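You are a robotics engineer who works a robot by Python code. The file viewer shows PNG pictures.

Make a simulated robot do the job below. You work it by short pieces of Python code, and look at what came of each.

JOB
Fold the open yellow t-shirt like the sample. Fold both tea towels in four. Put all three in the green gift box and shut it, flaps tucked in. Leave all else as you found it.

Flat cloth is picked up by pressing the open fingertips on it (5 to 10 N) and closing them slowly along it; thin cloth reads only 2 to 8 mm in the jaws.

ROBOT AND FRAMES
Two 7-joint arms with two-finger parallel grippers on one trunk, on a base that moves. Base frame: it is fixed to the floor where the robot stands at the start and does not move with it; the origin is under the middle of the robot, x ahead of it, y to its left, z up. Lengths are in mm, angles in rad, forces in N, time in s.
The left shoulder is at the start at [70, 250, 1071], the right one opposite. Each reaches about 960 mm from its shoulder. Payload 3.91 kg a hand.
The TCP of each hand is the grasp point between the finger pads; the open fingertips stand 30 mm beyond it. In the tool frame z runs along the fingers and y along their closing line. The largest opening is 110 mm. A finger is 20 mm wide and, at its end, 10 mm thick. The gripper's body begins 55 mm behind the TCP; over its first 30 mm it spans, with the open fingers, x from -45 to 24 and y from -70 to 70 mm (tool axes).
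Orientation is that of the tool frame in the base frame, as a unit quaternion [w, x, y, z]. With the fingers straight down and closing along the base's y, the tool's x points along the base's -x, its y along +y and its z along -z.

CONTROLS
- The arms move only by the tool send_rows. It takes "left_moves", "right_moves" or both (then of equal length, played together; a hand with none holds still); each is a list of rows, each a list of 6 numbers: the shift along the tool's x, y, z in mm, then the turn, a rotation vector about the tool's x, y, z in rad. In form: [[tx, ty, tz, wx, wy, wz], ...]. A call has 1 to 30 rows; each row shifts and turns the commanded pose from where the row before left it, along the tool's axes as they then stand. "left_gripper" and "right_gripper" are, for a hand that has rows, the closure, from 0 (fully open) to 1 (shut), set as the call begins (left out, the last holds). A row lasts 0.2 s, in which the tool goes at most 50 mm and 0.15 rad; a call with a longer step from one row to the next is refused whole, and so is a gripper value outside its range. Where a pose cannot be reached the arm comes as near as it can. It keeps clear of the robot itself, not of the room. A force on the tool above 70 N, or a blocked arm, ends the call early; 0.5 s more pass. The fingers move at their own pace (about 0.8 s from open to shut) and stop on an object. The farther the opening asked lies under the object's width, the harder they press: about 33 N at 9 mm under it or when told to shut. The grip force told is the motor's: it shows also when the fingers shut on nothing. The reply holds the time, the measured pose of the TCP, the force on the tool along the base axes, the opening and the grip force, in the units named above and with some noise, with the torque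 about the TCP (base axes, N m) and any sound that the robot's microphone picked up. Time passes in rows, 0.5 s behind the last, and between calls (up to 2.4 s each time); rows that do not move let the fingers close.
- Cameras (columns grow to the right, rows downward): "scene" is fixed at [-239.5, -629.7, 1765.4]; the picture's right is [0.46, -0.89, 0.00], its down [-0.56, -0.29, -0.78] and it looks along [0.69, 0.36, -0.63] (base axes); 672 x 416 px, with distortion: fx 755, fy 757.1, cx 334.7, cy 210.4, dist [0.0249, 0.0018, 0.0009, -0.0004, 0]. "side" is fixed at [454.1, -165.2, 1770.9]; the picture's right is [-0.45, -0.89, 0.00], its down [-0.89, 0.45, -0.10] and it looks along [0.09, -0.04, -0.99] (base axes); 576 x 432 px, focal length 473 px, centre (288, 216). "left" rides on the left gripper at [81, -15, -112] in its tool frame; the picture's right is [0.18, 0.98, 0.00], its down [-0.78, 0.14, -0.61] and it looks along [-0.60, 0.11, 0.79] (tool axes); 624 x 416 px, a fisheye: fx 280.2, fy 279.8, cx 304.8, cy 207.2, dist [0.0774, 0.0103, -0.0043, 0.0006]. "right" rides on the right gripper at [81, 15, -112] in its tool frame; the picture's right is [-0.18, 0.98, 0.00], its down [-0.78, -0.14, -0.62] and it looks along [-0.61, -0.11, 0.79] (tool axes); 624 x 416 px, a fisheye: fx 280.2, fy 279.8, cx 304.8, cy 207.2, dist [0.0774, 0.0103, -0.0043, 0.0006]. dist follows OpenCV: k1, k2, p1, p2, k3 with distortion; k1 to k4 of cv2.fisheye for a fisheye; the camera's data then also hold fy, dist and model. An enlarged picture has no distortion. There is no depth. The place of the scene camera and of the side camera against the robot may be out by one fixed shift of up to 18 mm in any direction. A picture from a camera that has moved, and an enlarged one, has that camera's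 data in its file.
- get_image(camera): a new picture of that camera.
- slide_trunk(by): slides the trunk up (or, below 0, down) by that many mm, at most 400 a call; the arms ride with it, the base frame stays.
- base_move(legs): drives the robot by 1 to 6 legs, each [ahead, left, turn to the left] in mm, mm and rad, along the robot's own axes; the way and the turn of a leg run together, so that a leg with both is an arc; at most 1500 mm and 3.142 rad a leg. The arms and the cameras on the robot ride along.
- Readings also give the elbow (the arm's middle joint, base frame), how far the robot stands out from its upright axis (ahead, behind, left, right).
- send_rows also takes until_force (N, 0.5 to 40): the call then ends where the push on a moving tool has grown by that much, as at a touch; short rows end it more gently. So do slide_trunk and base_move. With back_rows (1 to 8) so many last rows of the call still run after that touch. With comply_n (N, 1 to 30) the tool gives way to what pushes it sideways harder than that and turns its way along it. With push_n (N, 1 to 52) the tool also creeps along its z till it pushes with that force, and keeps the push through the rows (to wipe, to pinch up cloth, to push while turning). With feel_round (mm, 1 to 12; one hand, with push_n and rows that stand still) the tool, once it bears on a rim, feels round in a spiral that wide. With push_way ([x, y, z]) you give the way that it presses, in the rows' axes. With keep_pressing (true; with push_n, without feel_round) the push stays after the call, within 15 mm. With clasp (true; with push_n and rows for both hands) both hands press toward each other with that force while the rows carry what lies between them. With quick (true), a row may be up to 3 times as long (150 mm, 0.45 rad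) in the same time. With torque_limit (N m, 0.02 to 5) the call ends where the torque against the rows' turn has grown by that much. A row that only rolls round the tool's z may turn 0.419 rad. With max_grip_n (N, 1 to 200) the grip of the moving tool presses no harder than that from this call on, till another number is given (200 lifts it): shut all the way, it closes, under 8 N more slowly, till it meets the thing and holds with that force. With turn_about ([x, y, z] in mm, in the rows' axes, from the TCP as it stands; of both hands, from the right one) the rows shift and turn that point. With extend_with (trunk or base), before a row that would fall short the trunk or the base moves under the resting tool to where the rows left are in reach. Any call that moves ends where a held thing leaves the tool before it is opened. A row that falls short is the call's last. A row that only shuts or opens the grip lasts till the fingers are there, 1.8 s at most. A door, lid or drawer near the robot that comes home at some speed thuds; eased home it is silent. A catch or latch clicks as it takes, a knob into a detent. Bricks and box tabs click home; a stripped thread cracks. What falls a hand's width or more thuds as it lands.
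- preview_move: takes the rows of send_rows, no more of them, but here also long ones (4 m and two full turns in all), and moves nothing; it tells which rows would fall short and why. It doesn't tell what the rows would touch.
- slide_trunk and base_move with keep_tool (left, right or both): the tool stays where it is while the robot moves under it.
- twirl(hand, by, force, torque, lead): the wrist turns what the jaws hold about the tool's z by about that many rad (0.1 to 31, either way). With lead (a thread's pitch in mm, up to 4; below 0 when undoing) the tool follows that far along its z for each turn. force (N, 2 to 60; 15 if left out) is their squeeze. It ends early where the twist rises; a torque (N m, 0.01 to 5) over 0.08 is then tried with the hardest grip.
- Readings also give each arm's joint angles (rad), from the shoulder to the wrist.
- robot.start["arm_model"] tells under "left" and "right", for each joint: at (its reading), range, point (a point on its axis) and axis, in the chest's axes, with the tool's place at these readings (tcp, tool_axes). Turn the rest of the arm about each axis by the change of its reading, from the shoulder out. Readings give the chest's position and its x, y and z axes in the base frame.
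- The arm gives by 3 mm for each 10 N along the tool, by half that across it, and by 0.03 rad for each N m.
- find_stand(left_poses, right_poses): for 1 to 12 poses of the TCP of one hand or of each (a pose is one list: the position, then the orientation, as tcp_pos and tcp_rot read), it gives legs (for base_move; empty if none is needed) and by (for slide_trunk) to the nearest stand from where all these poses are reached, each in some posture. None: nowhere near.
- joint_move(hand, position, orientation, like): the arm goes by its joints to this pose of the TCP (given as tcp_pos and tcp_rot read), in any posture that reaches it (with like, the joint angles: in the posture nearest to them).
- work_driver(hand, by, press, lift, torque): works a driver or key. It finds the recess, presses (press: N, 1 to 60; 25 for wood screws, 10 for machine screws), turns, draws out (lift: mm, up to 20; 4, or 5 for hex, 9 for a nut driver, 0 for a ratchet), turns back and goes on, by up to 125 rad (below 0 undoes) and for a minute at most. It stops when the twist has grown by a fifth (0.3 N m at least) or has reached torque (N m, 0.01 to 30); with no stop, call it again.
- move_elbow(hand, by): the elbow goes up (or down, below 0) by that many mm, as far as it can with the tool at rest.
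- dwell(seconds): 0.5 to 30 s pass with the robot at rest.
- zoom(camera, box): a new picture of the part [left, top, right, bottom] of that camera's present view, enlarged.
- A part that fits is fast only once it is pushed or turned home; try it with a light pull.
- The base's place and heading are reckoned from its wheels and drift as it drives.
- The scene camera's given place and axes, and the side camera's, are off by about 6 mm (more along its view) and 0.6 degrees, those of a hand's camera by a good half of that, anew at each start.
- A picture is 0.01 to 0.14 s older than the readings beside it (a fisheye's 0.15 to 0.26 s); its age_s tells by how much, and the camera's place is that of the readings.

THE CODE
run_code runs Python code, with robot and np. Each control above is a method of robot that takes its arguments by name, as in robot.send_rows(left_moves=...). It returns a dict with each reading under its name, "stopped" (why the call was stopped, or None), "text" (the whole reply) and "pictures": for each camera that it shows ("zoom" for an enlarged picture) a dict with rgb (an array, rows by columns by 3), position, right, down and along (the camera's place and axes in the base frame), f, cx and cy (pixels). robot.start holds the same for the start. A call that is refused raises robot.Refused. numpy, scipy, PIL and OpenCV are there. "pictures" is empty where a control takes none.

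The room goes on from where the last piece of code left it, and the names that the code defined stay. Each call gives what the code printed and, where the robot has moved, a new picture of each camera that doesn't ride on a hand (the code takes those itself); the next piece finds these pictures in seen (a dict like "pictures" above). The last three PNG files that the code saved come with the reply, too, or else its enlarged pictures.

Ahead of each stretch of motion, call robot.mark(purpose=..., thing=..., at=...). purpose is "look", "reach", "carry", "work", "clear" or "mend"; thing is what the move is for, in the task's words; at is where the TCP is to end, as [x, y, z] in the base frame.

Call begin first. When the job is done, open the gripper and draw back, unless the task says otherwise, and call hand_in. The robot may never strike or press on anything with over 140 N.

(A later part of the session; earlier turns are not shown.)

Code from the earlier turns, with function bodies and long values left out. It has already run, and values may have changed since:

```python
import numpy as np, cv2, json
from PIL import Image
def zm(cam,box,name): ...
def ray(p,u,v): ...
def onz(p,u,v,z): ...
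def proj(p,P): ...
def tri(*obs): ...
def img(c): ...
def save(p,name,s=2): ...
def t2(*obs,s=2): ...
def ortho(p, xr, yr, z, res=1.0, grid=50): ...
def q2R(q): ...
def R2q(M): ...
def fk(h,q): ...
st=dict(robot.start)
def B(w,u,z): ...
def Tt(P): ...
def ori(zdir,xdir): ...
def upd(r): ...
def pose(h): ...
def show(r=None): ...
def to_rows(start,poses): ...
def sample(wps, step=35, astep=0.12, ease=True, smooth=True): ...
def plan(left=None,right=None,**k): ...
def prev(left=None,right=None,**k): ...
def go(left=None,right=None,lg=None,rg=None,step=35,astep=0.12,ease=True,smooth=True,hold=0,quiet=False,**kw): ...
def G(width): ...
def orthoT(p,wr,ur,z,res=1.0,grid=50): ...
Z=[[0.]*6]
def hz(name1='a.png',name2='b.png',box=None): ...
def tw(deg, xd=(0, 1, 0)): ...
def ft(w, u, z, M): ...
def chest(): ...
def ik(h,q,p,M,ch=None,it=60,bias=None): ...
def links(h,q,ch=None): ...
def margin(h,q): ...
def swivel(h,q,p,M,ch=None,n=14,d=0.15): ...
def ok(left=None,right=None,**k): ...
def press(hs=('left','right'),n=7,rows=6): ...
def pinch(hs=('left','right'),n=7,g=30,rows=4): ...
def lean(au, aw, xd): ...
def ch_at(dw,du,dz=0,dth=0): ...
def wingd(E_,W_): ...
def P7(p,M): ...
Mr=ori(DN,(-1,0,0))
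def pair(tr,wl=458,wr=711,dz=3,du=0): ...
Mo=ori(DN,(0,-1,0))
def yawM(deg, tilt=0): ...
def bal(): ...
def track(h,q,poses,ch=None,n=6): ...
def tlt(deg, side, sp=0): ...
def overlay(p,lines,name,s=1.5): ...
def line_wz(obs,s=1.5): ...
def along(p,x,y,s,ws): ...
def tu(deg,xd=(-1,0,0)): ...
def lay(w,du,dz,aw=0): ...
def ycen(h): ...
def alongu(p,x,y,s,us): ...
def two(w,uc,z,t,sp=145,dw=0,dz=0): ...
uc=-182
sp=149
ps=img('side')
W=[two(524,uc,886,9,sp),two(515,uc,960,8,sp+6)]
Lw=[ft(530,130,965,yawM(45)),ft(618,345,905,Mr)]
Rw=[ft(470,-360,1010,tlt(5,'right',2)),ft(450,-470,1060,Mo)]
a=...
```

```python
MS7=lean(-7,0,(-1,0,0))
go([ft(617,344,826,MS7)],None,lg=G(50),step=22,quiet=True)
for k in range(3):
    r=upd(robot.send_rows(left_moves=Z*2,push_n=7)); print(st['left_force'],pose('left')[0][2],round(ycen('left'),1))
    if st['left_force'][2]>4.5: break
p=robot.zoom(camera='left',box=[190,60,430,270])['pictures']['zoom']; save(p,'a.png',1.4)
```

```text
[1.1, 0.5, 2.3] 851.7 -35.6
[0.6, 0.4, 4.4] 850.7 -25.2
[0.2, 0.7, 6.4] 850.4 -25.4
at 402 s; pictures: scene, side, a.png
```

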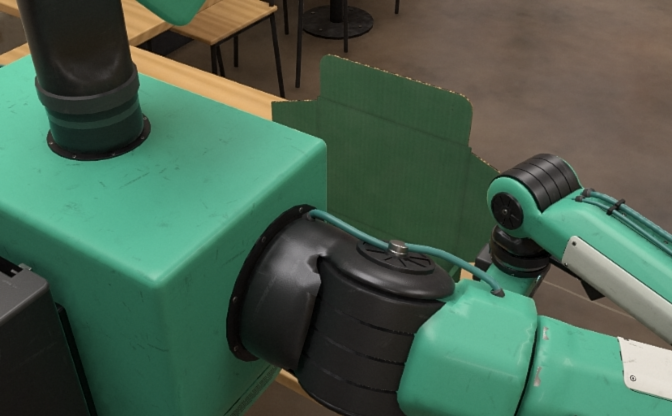

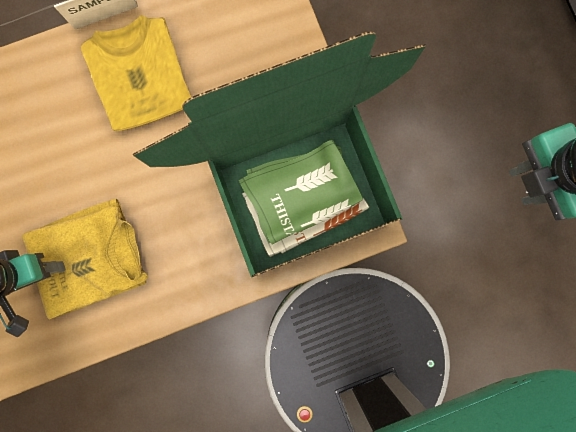

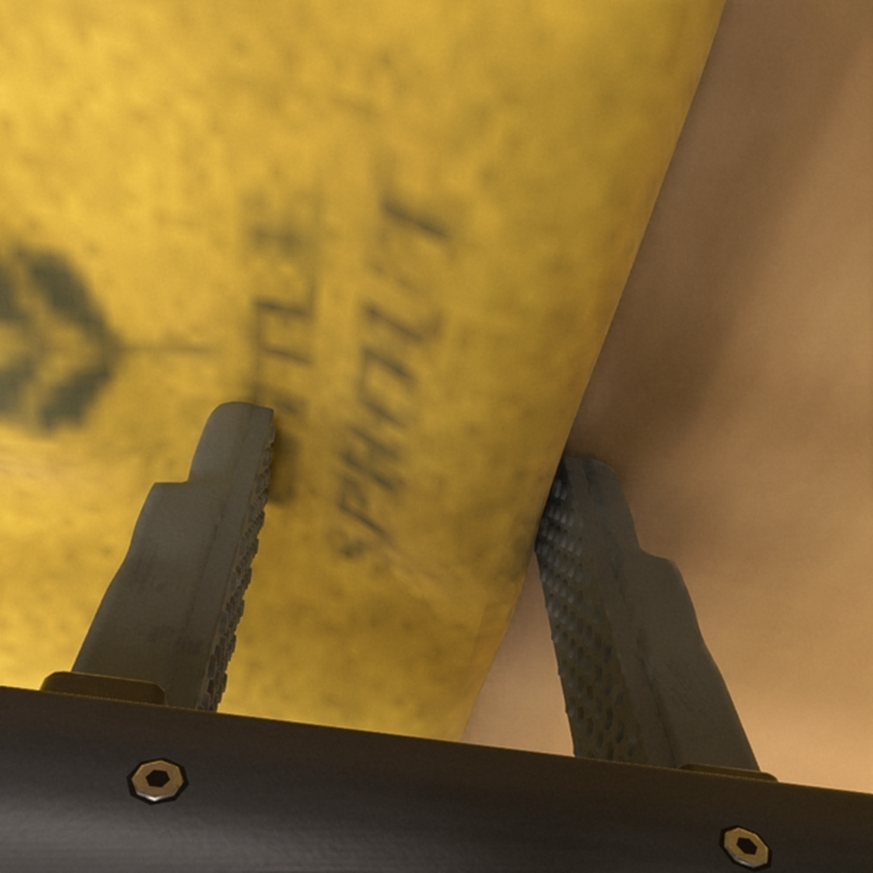

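```python
print(st.keys() if hasattr(st,'keys') else type(st))
p=img('left'); save(p,'l.png',2)
p=img('scene'); save(p,'s.png',2)
p=img('side'); save(p,'d.png',2)
```

```text
dict_keys(['stopped', 'text', 'time', 'left_tcp_pos', 'left_tcp_rot', 'left_force', 'left_ft_torque', 'left_grip_width', 'left_finger_force', 'left_joint angles', 'left_elbow', 'right_tcp_pos', 'right_tcp_rot', 'right_force', 'right_ft_torque', 'right_grip_width', 'right_finger_force', 'right_joint angles', 'right_elbow', 'trunk travel left (down, up)', 'robot x, y, heading', 'stands out', 'chest position', 'chest axes', 'pictures', 'arm_model', "left joints allow a turn about the tool's z of", "right joints allow a turn about the tool's z of", 'left_mean force', 'right_mean force', 'right hand out of reach, approached as far as the arm can', 'left_still pressing with'])
at 402 s; pictures: l.png, s.png, d.png
```

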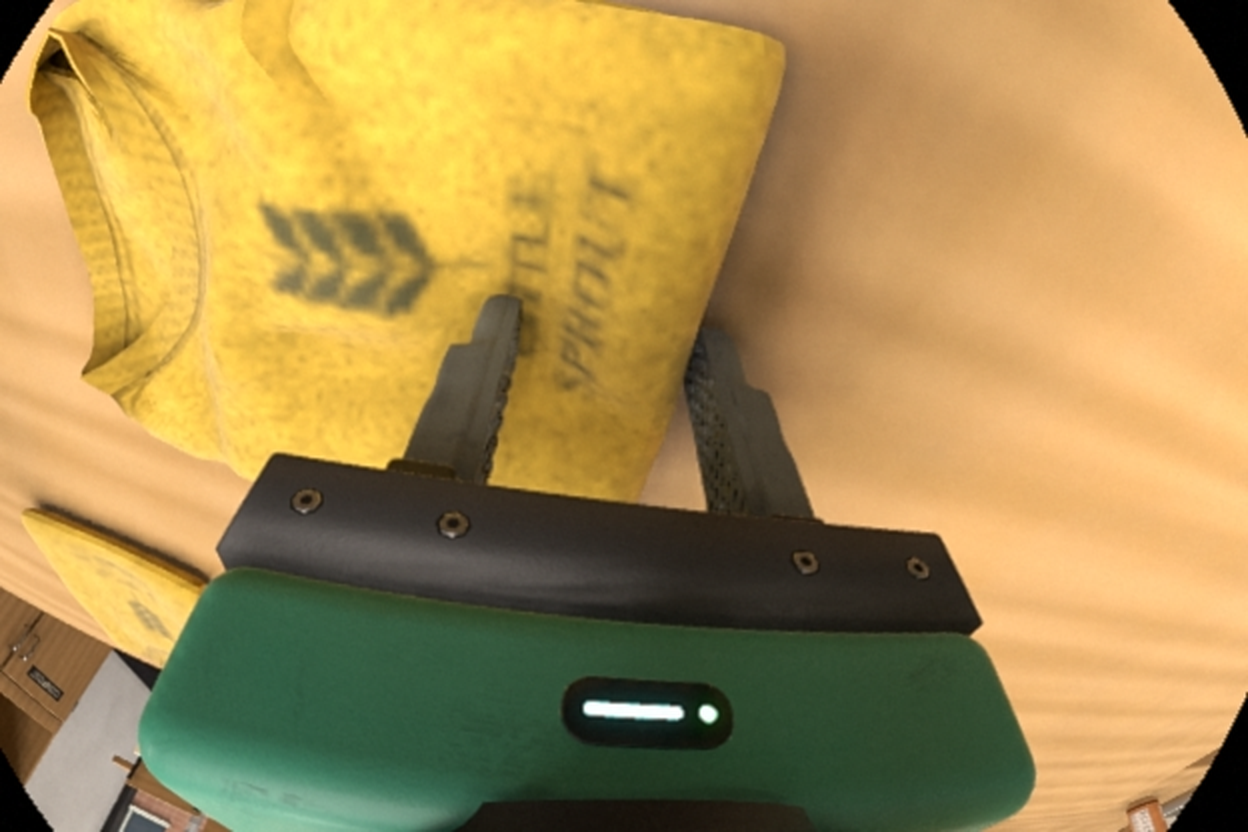

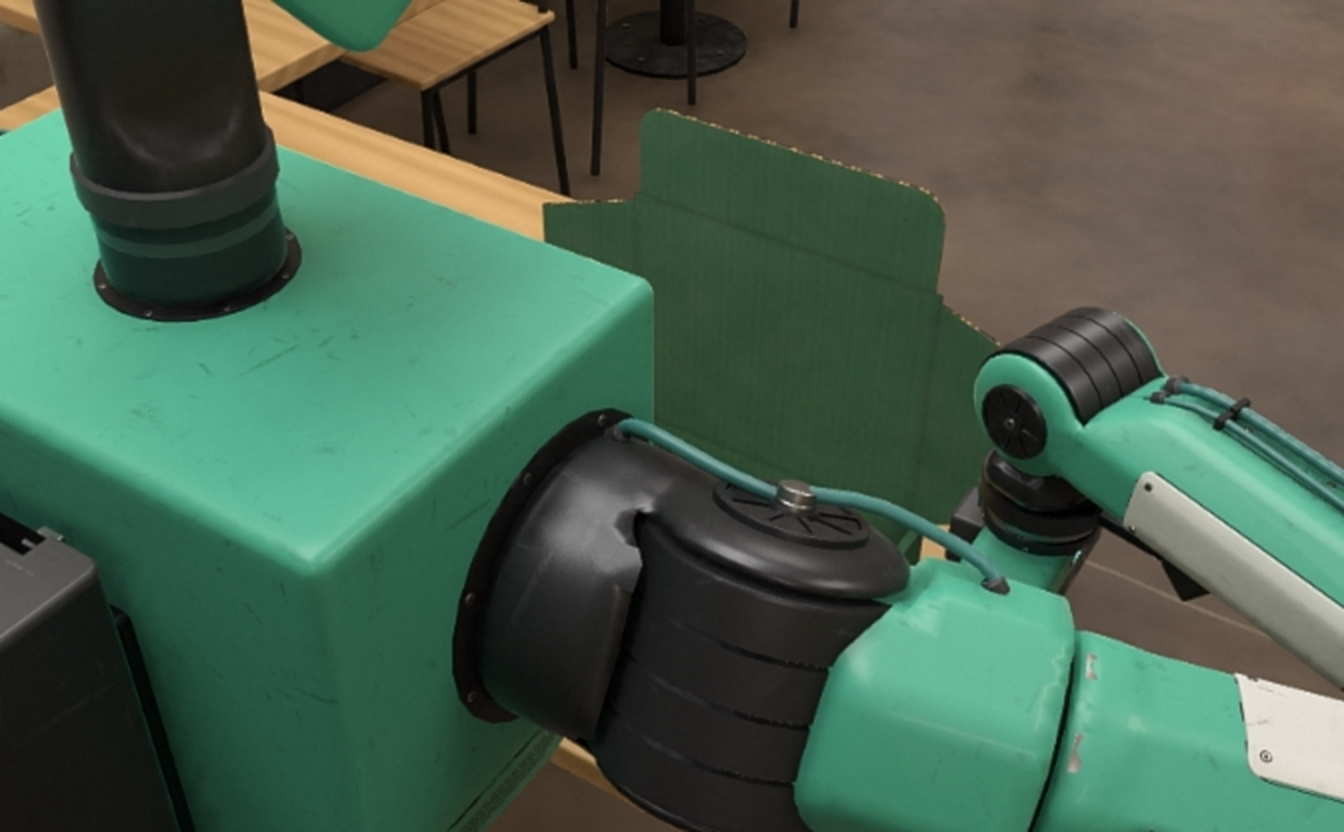

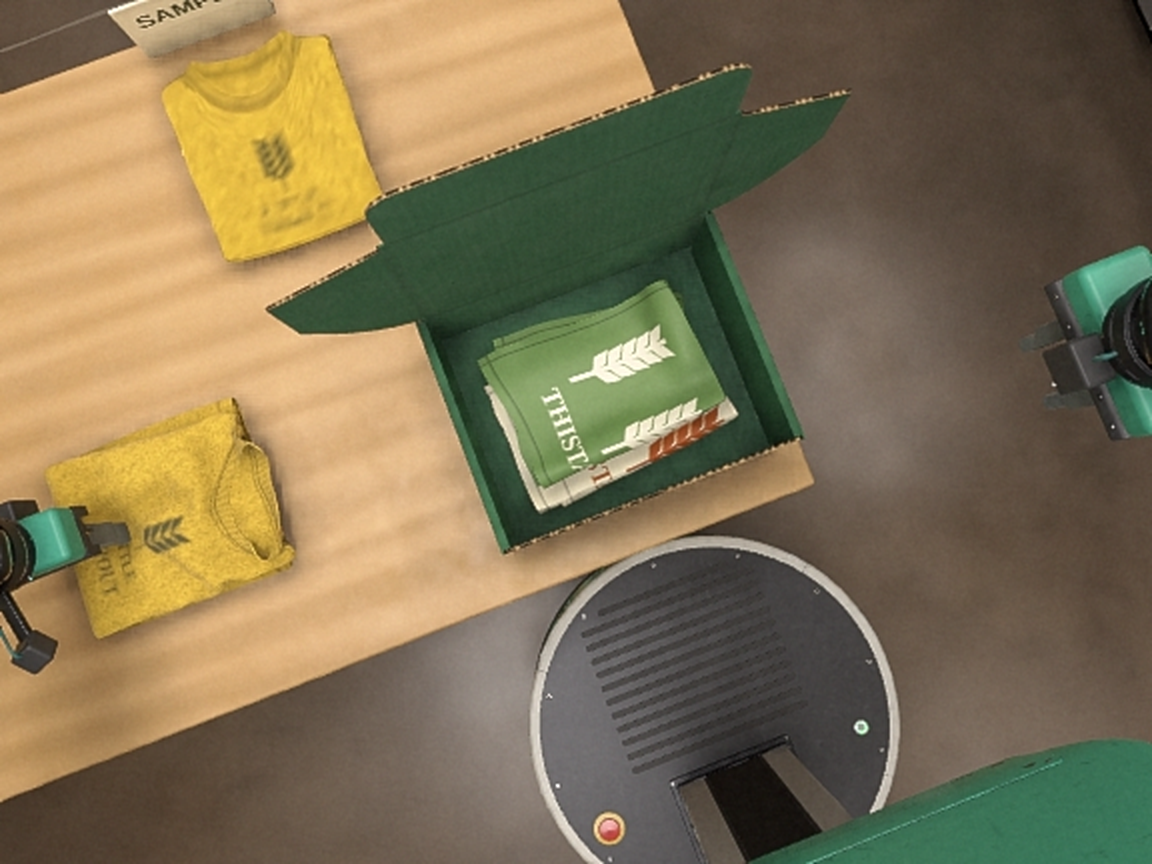

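```python
robot.mark(purpose="reach",thing="folded yellow t-shirt",at=list(map(float,st['left_tcp_pos'])))
r=upd(robot.send_rows(left_moves=Z*8,left_gripper=1.0,push_n=6,max_grip_n=7))
show(r); print(r['left_grip_width'],r['left_finger_force'],ycen('left'))
p=img('left'); save(p,'l.png',2)
zm('side',[0,170,200,340],'d.png')
```

```text
> left_mean force: [0.1, -1.79, 6.47]
  > right_mean force: [-0.24, -0.07, -0.26]
  > left joints allow a turn about the tool's z of: [3.142, -2.793]
left wuz [617.4 345.8 852.2] z [-0.   -0.13 -0.99] x [-1. -0.  0.] F [-0.  -1.7  6.1] w 12.8 gf 5.3 elb [ 287.  424. 1205.] q [ 0.75  1.2  -1.21  1.43  1.48 -1.1   0.16]
right wuz [ 450.3 -471.1 1090.6] z [-0. -0. -1.] x [ 0. -1.  0.] F [-0.2 -0.  -0.2] w 34.4 gf 0.0 elb [ 312. -814. 1257.] q [ 1.09  1.24 -1.19  2.52  1.42 -1.65 -0.33]
t 406.9 base [ 106. -192.] -0.092 chest z 1319.2
12.8 5.3 -10.7451581551311
at 407 s; pictures: scene, side, l.png, d.png
```

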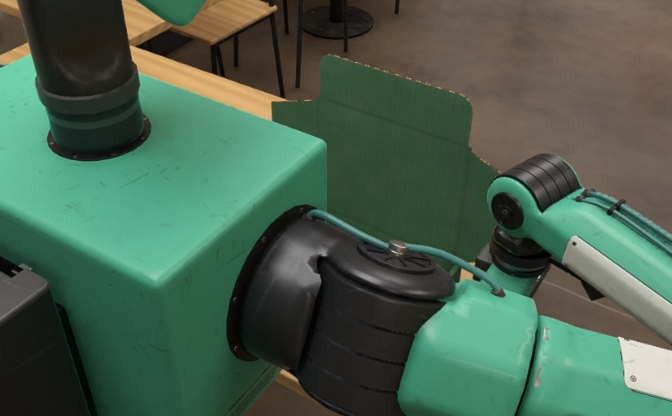

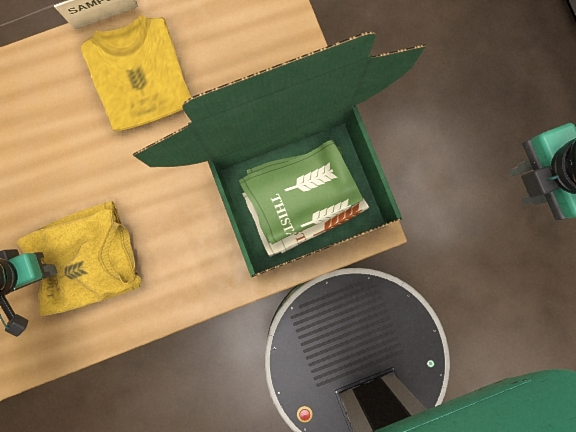

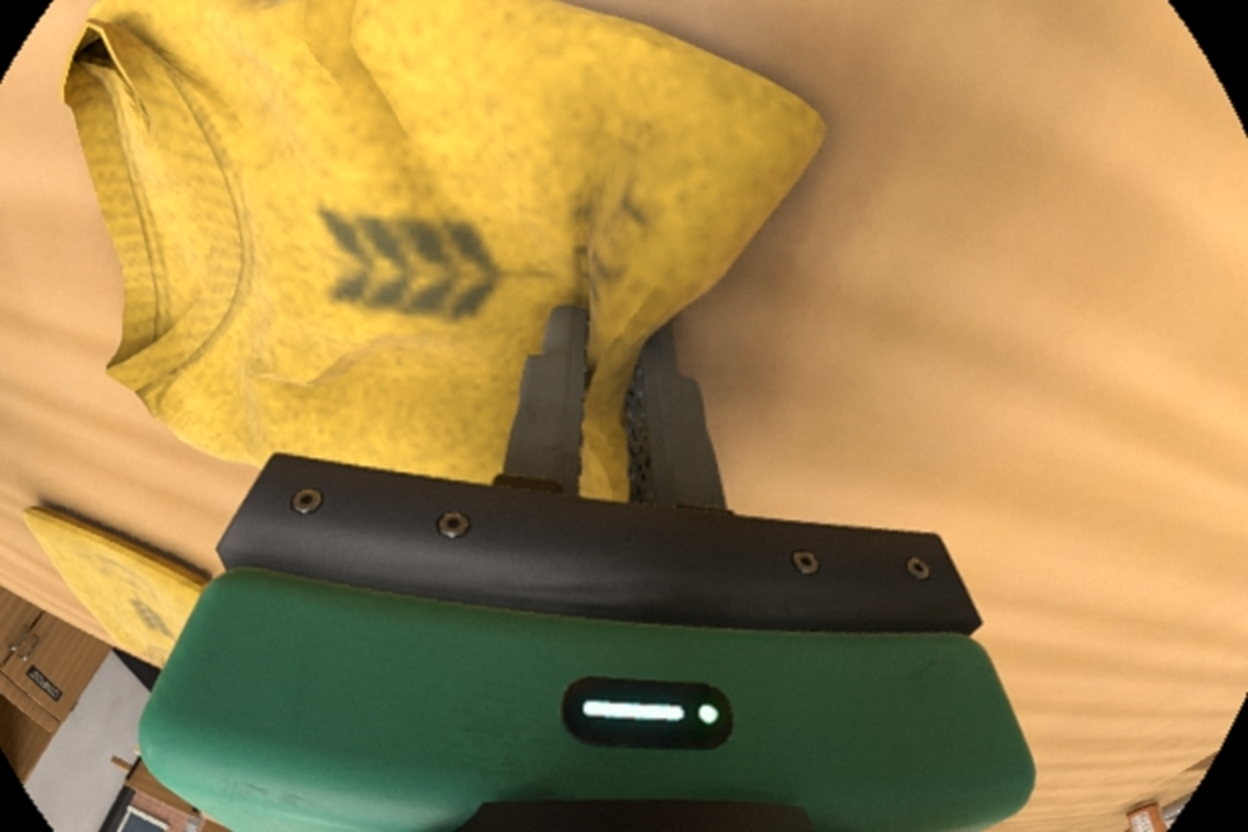

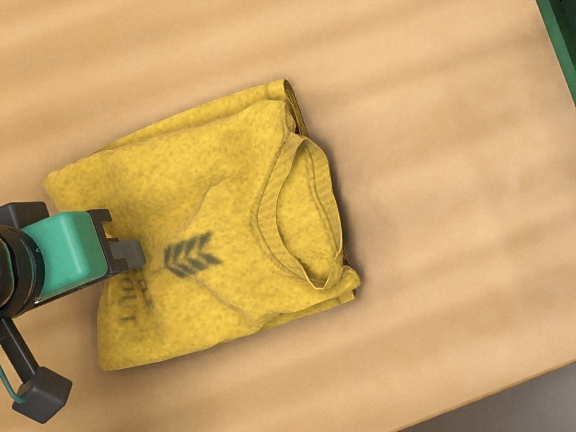

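```python
xd=(-1,0,0)
L=[ft(614,335,870,lean(-12,0,xd)),ft(600,270,1010,lean(-22,0,xd)),ft(572,150,1140,lean(-30,0,xd))]
print(ok(L,None,step=25))
print(L[0])
if ok(L,None,step=25):
    r=upd(robot.send_rows(left_moves=Z*2,left_gripper=1.0,max_grip_n=33)); print(r['left_grip_width'],r['left_finger_force'])
    if r['left_grip_width']>3:
        robot.mark(purpose="carry",thing="folded yellow t-shirt",at=list(map(float,B(578,-115,915))))
        r=go(L,None,step=25)
hz('l.png','r.png')
```

```text
16 rows: every row is in reach
True
((np.float64(614.0), np.float64(341.2373507245328), np.float64(899.3444280220142)), array([[-0.99558525,  0.09181053, -0.01951493],
       [ 0.09386163,  0.97382933, -0.20699381],
       [ 0.        , -0.20791169, -0.9781476 ]]))
16 rows: every row is in reach
8.7 32.5
  > left joints allow a turn about the tool's z of: [3.491, -2.443]
left wuz [ 570.2  163.6 1162.2] z [ 0.01 -0.49 -0.87] x [-1.   -0.   -0.01] F [ 0.5 -0.1 -0.2] w 8.2 gf 32.6 elb [ 252.  449. 1285.] q [ 1.04  1.39 -0.96  2.03  1.95 -1.39  0.59]
right wuz [ 450.6 -470.6 1090.6] z [-0.01 -0.   -1.  ] x [ 0. -1.  0.] F [ 0.  -0.3 -0.1] w 34.4 gf 0.0 elb [ 312. -814. 1257.] q [ 1.09  1.24 -1.19  2.52  1.42 -1.65 -0.33]
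t 411.5 base [ 106. -192.] -0.092 chest z 1319.0
at 412 s; pictures: scene, side, l.png, r.png
```

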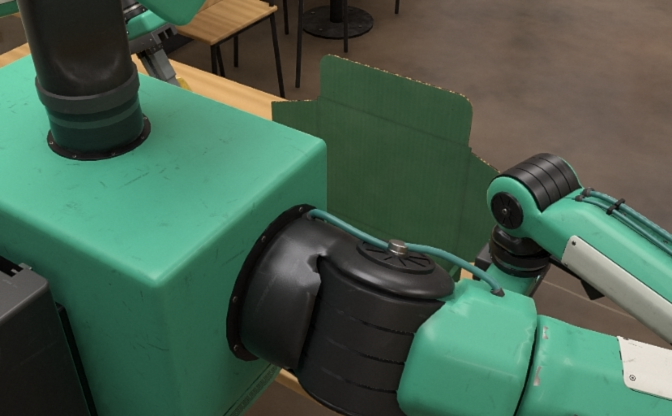

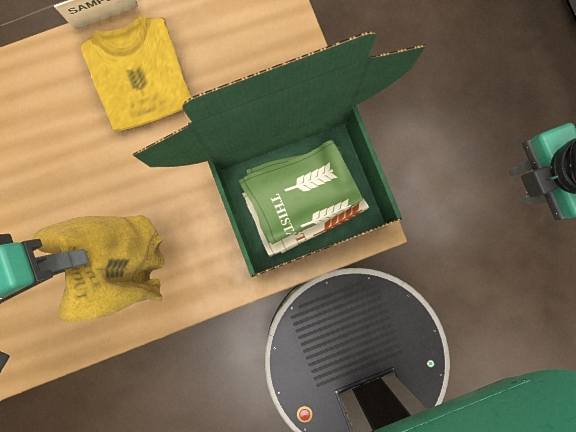

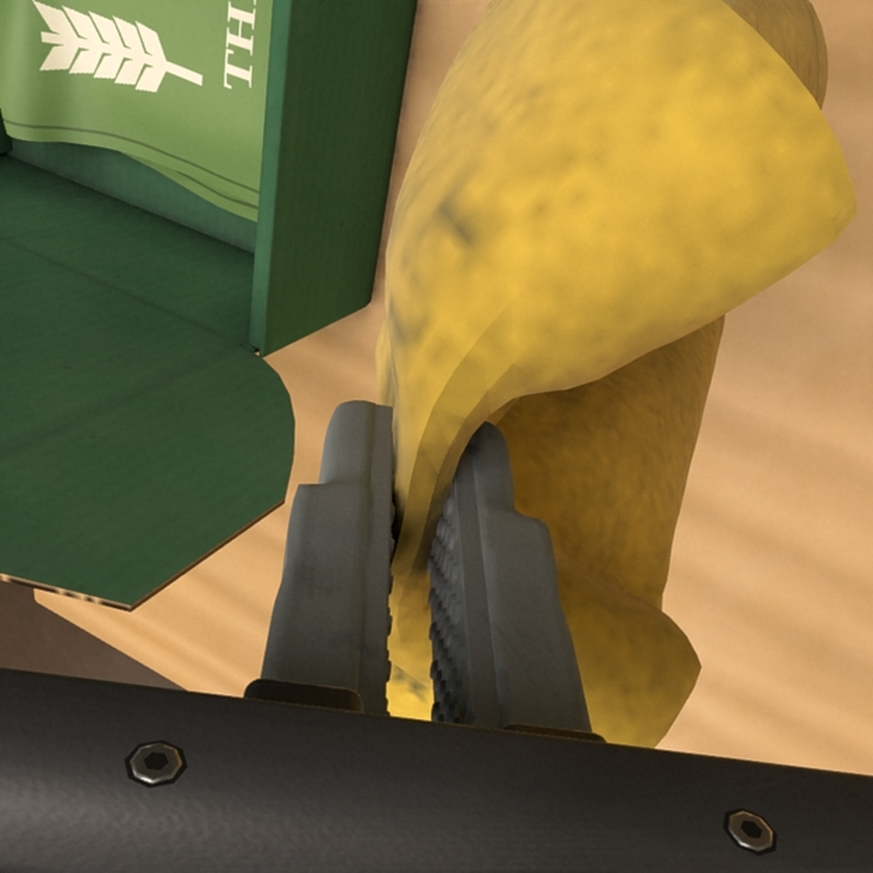

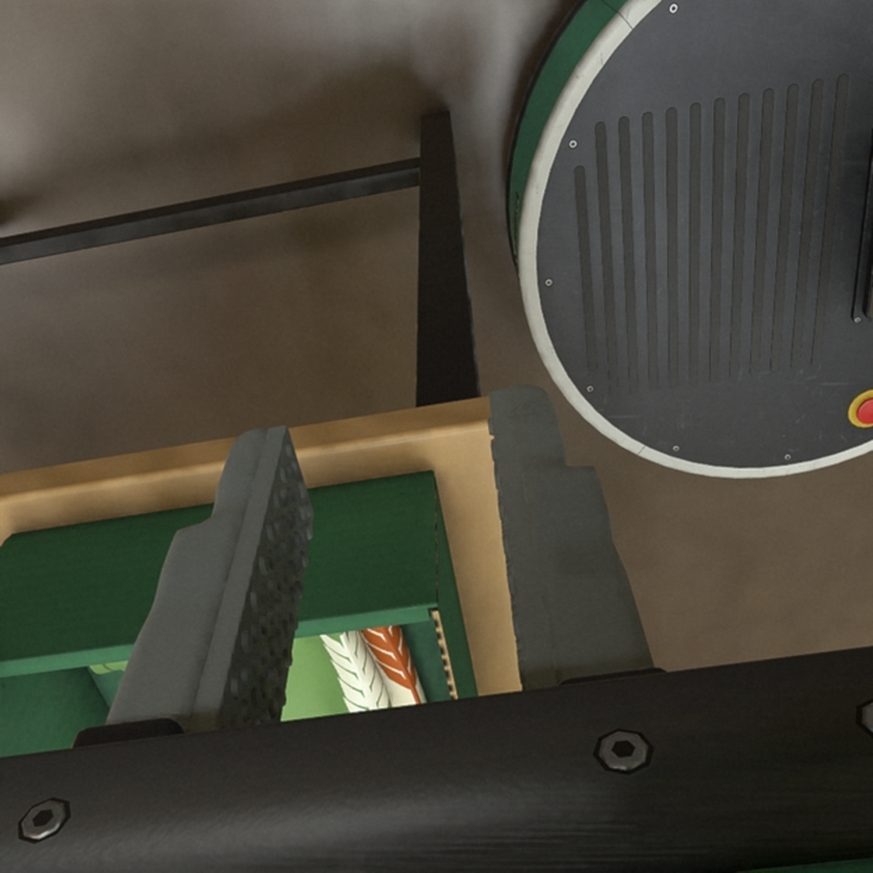

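```python
pl=img('left'); save(pl,'l.png',2)
pr=img('right'); save(pr,'r.png',2)
pz=zm('side',[0,170,200,340],'d.png')
```

```text
at 412 s; pictures: l.png, r.png, d.png
```

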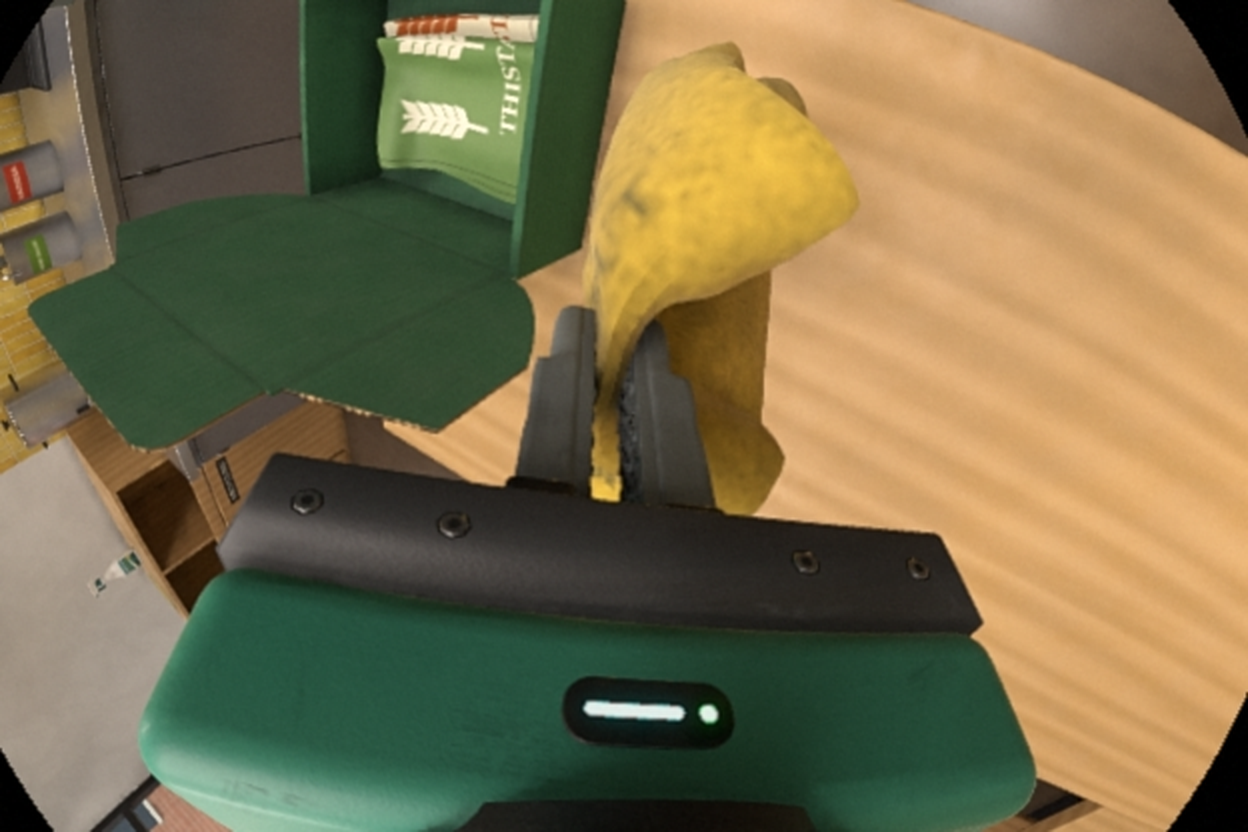

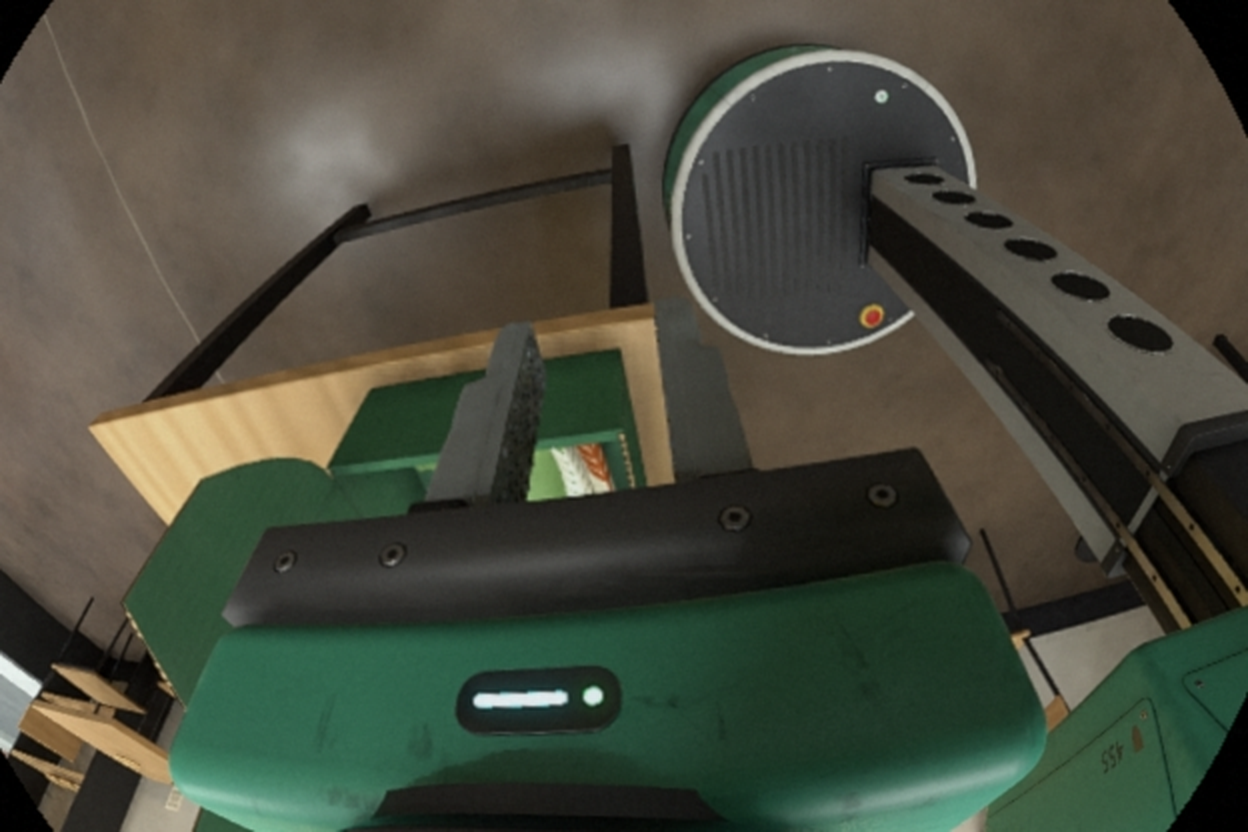

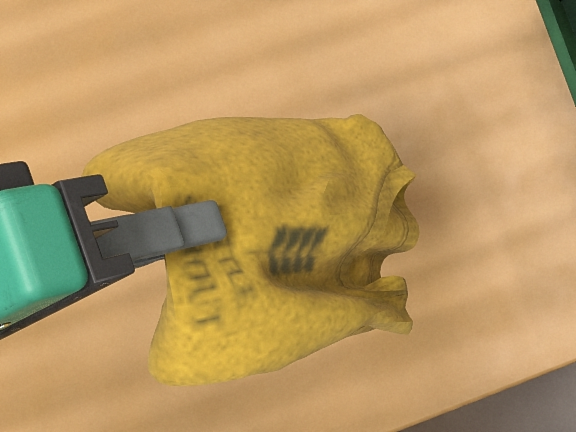

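```python
print(pz['rgb'].shape)
try:
    print(t2((pl,735/2,45/2),(pz,410,331),s=1))
except Exception as e: print(e)
for (x,y) in [(410,331),(414,178),(365,115),(417,245),(152,375),(85,170),(222,220)]:
    print((x,y)); alongu(pz,x,y,1,[170,150,130])
```

```text
(432, 576, 3)
(array([493.4,  57.1, 949.8]), [2.7, 2.7])
(410, 331)
(414, 178)
(365, 115)
(417, 245)
(152, 375)
(85, 170)
(222, 220)
at 412 s; pictures: none, as the robot has not moved
```

```python
for (x,y) in [(410,331),(414,178),(365,115),(417,245),(152,375),(85,170),(222,220)]:
    print((x,y), alongu(pz,x,y,1,[150,110,80,50]))
print(t2((pl,855,205),(pz,152*2,375*2),s=2))
print(t2((pl,783,460),(pz,85*2,170*2),s=2))
print(t2((pl,572,308),(pz,222*2,238*2),s=2))
```

```text
(410, 331) [[493.0, 150.0, 778.0], [489.0, 110.0, 924.0], [486.0, 80.0, 1034.0], [484.0, 50.0, 1143.0]]
(414, 178) [[637.0, 150.0, 579.0], [612.0, 110.0, 755.0], [594.0, 80.0, 886.0], [575.0, 50.0, 1018.0]]
(365, 115) [[694.0, 150.0, 676.0], [661.0, 110.0, 837.0], [636.0, 80.0, 958.0], [611.0, 50.0, 1079.0]]
(417, 245) [[567.0, 150.0, 660.0], [552.0, 110.0, 823.0], [541.0, 80.0, 946.0], [530.0, 50.0, 1068.0]]
(152, 375) [[507.0, 150.0, 1207.0], [501.0, 110.0, 1290.0], [497.0, 80.0, 1353.0], [492.0, 50.0, 1415.0]]
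(85, 170) [[608.0, 150.0, 1205.0], [588.0, 110.0, 1289.0], [572.0, 80.0, 1351.0], [556.0, 50.0, 1413.0]]
(222, 220) [[585.0, 150.0, 1070.0], [568.0, 110.0, 1173.0], [555.0, 80.0, 1251.0], [542.0, 50.0, 1328.0]]
(array([ 531.2,  149.1, 1108.4]), [1.3, 1.3])
(array([ 656.5,  152.2, 1064.7]), [5.4, 5.4])
(array([ 577.6,   77.3, 1129.2]), [1.5, 1.5])
at 412 s; pictures: none, as the robot has not moved
```

```python
print(along(pl,775,80,2,[480,500,520]), along(pl,735,45,2,[480,500,520]))
M30=lean(-30,0,xd)
L=[ft(570,60,1155,M30),ft(574,-130,1155,M30),ft(577,-222,1125,M30),ft(577,-234,1062,M30)]
if ok(L,None,step=22):
    r=go(L,None,step=22,hold=1)
pl=img('left'); save(pl,'l.png',2)
pz=zm('side',[180,90,430,290],'d.png')
pr=img('right'); save(pr,'r.png',2)
```

```text
[[480.0, 280.0, 1566.0], [500.0, 86.0, 772.0], [520.0, -109.0, -23.0]] [[480.0, 34.0, 740.0], [500.0, 491.0, 2133.0], [520.0, 947.0, 3527.0]]
22 rows: every row is in reach
  > left joints allow a turn about the tool's z of: [4.363, -1.92]
left wuz [ 576.6 -219.  1089. ] z [-0.   -0.5  -0.86] x [-1. -0.  0.] F [ 0.6 -0.1 -0.2] w 8.2 gf 33.1 elb [ 503.  232. 1173.] q [ 1.14  0.5  -1.26  2.02  1.34 -1.29  1.43]
right wuz [ 450.6 -472.  1090.2] z [-0. -0. -1.] x [ 0. -1.  0.] F [-0.1 -0.5 -0.2] w 34.4 gf 0.0 elb [ 312. -814. 1257.] q [ 1.09  1.24 -1.19  2.52  1.42 -1.65 -0.33]
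t 417.9 base [ 106. -192.] -0.092 chest z 1318.8
at 420 s; pictures: scene, side, l.png, d.png, r.png
```

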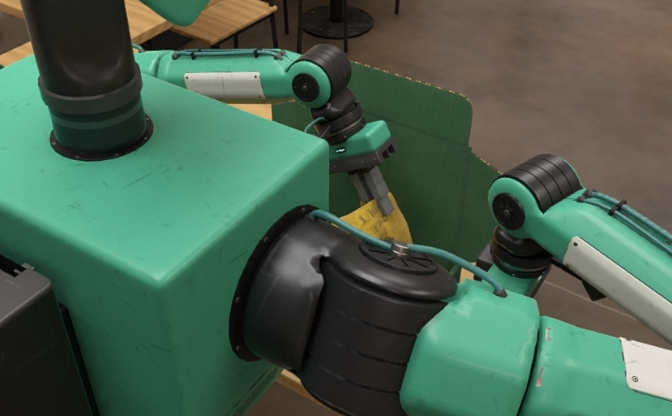

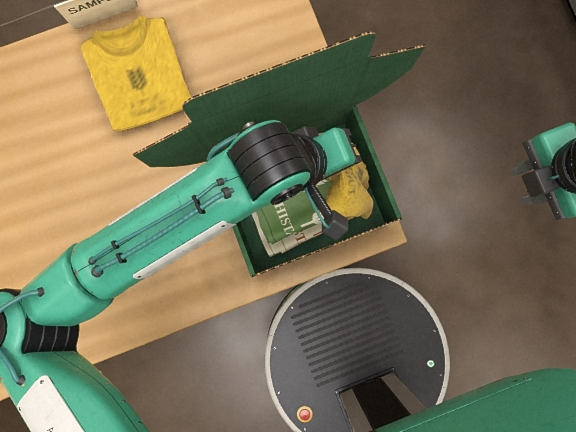

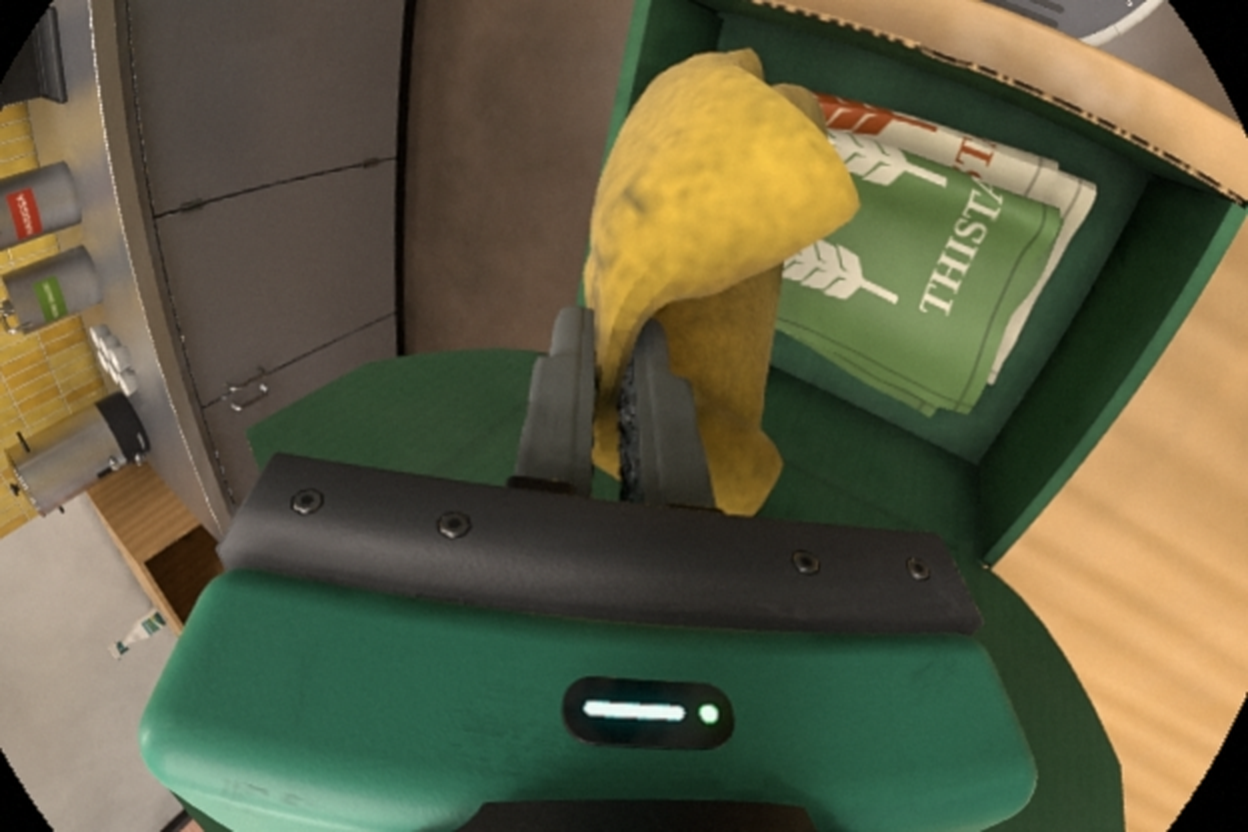

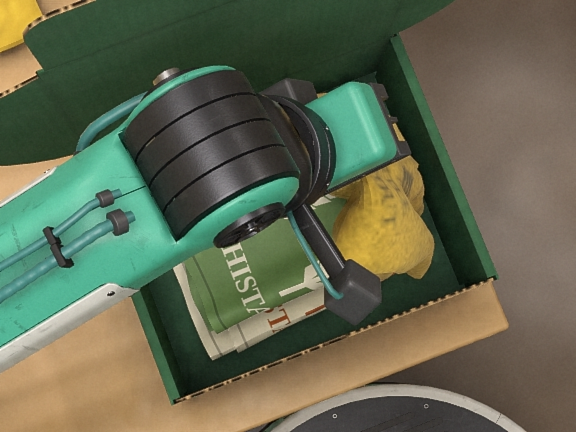

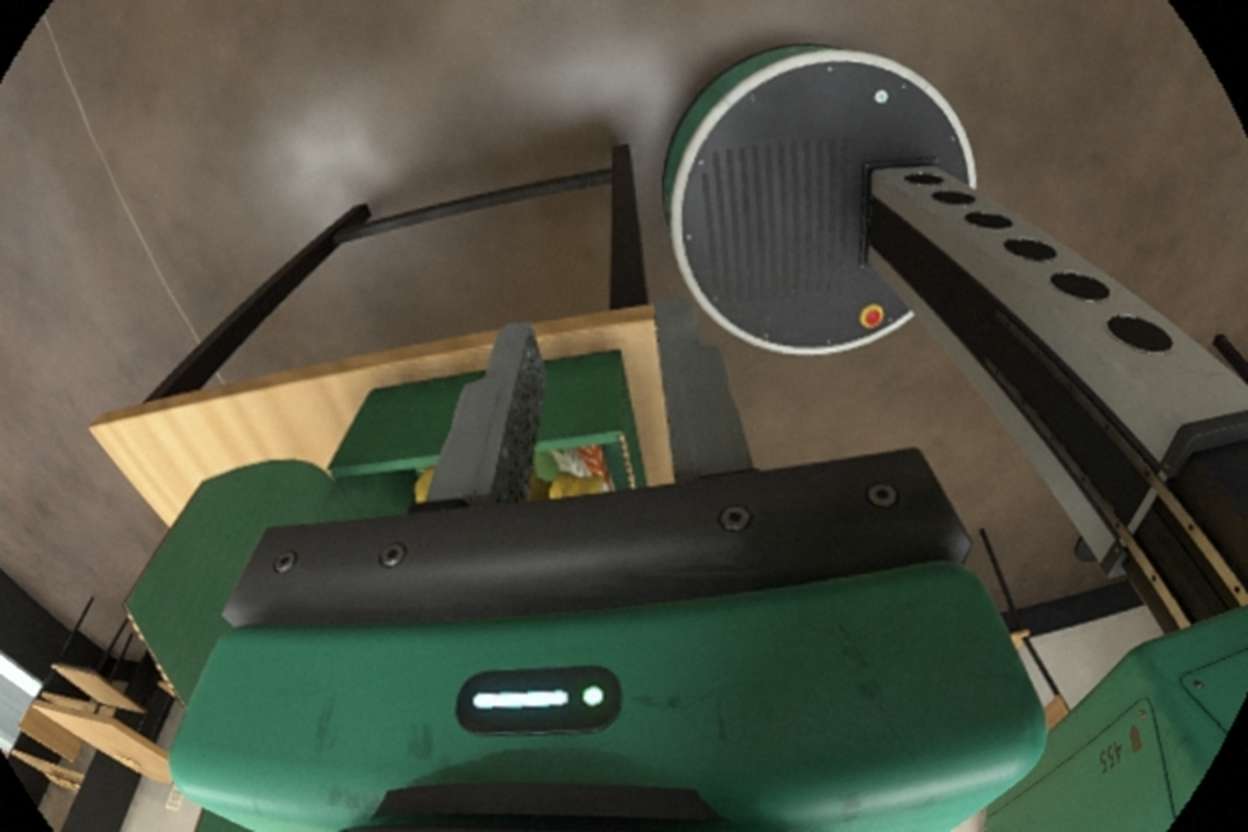

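```python
a=t2((pl,748,50),(pz,420*2,277*2),s=2); print(Tt(a[0]),a[1])
# box corners from side zoom & left cam
for nm,(x,y) in dict(fr=(497,280),fl=(171,403),br=(395,35)).items():
    o,d=ray(pz,x,y); o=Tt(o); d=Tt(d); print(nm,(o+d*(922-o[2])/d[2]).round(0))
for nm,(x,y) in dict(fl=(1246,203),bl=(988,567)).items():
    o,d=ray(pl,(x+.5)/2-.5,(y+.5)/2-.5); o=Tt(o); d=Tt(d); print('L',nm,(o+d*(922-o[2])/d[2]).round(0))
a=t2((pl,1093,186),(pz,210*2,358*2),s=2); print('white corner',Tt(a[0]),a[1])
a=t2((pl,1060,210),(pz,212*2,333*2),s=2); print('green corner',Tt(a[0]),a[1])
```

```text
[ 490.66122189 -303.58599331  797.9       ] [5.8, 5.8]
fr [ 466. -341.  922.]
fl [470. -52. 922.]
br [ 692. -341.  922.]
L fl [467. -37. 922.]
L bl [690. -38. 922.]
white corner [492.6426442  -94.47684964 898.5       ] [1.5, 1.5]
green corner [ 510.47235441 -103.54335028  898.1       ] [2.9, 2.9]
at 420 s; pictures: none, as the robot has not moved
```

```python
M34=lean(-33,0,xd)
L=[ft(577,-231,1040,M30),ft(577,-205,1005,M30),ft(577,-165,960,M30),ft(577,-135,915,M34)]
if ok(L,None,step=16):
    r=go(L,None,step=16,hold=1)
pl=img('left'); save(pl,'l.png',2)
pz=zm('side',[180,90,430,290],'d.png')
```

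```text
13 rows: every row is in reach
  > left joints allow a turn about the tool's z of: [4.189, -2.618]
left wuz [ 576.8 -118.2  940.8] z [-0.   -0.54 -0.84] x [-1.  0.  0.] F [ 0.5 -0.1  0.6] w 8.2 gf 32.8 elb [ 411.  317. 1127.] q [ 0.88  0.75 -1.33  1.96  1.28 -1.01  1.08]
right wuz [ 450.7 -471.6 1090.3] z [-0. -0. -1.] x [ 0. -1.  0.] F [-0.1 -0.   0. ] w 34.4 gf 0.0 elb [ 312. -814. 1257.] q [ 1.09  1.24 -1.19  2.52  1.42 -1.65 -0.33]
t 422.7 base [ 106. -192.] -0.092 chest z 1318.4
at 423 s; pictures: scene, side, l.png, d.png
```

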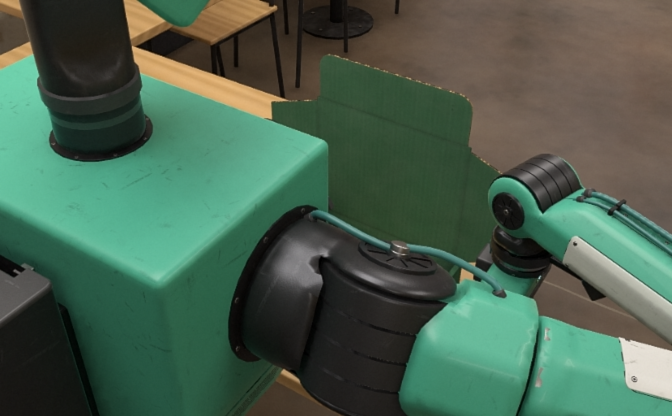

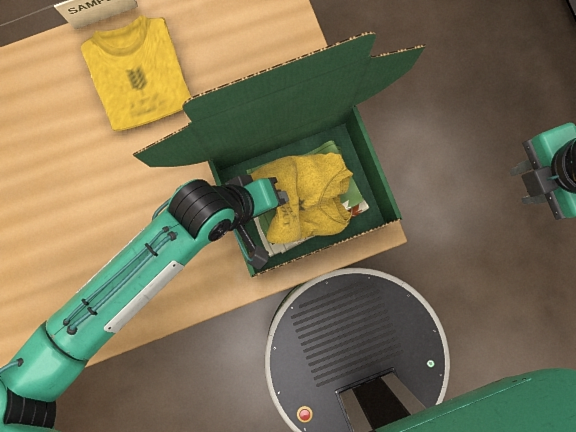

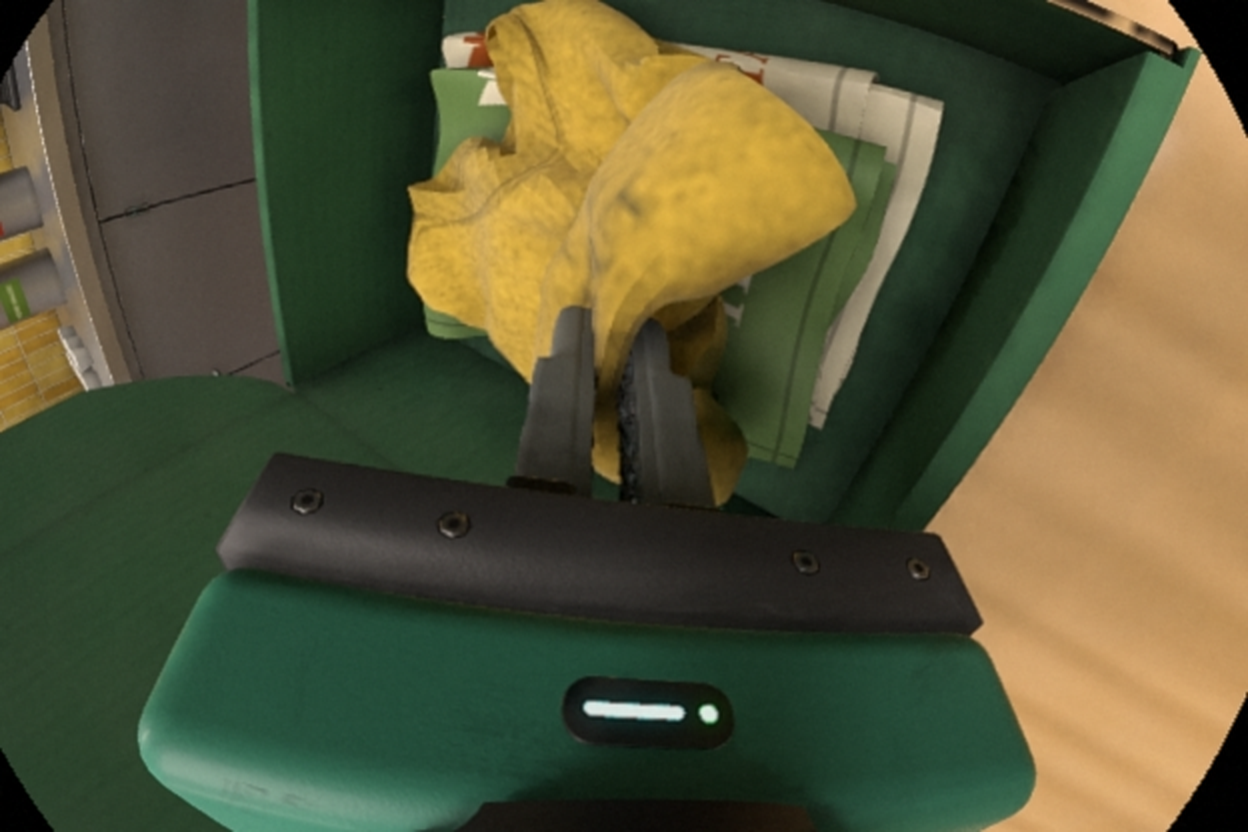

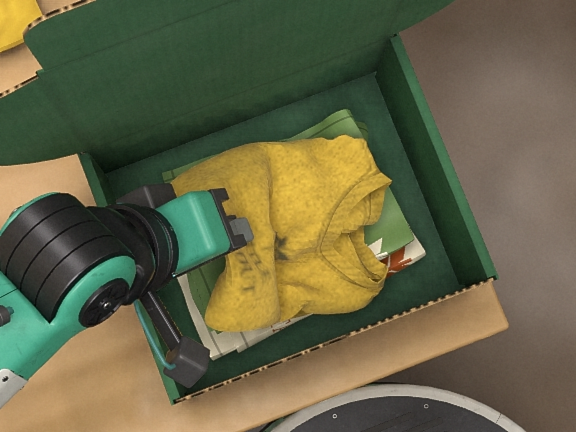

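```python
M38=lean(-38,0,xd)
L=[ft(577,-118,903,M34),ft(577,-102,887,M38)]
if ok(L,None,step=12):
    r=go(L,None,step=12,hold=1)
pl=img('left'); save(pl,'l.png',2)
pz=zm('side',[180,90,430,290],'d.png')
```

```text
5 rows: every row is in reach
  > left joints allow a turn about the tool's z of: [3.84, -2.094]
left wuz [576.6 -83.5 910.1] z [ 0.   -0.62 -0.79] x [-1. -0. -0.] F [ 0.5 -0.1  0.6] w 8.2 gf 33.1 elb [ 378.  342. 1127.] q [ 0.8   0.84 -1.32  1.92  1.39 -0.87  0.88]
right wuz [ 450.5 -471.2 1090.3] z [-0.01 -0.   -1.  ] x [ 0. -1.  0.] F [ 0.1  0.1 -0.5] w 34.4 gf 0.3 elb [ 312. -814. 1257.] q [ 1.09  1.24 -1.19  2.52  1.42 -1.65 -0.33]
t 424.3 base [ 106. -192.] -0.092 chest z 1318.9
at 424 s; pictures: scene, side, l.png, d.png
```

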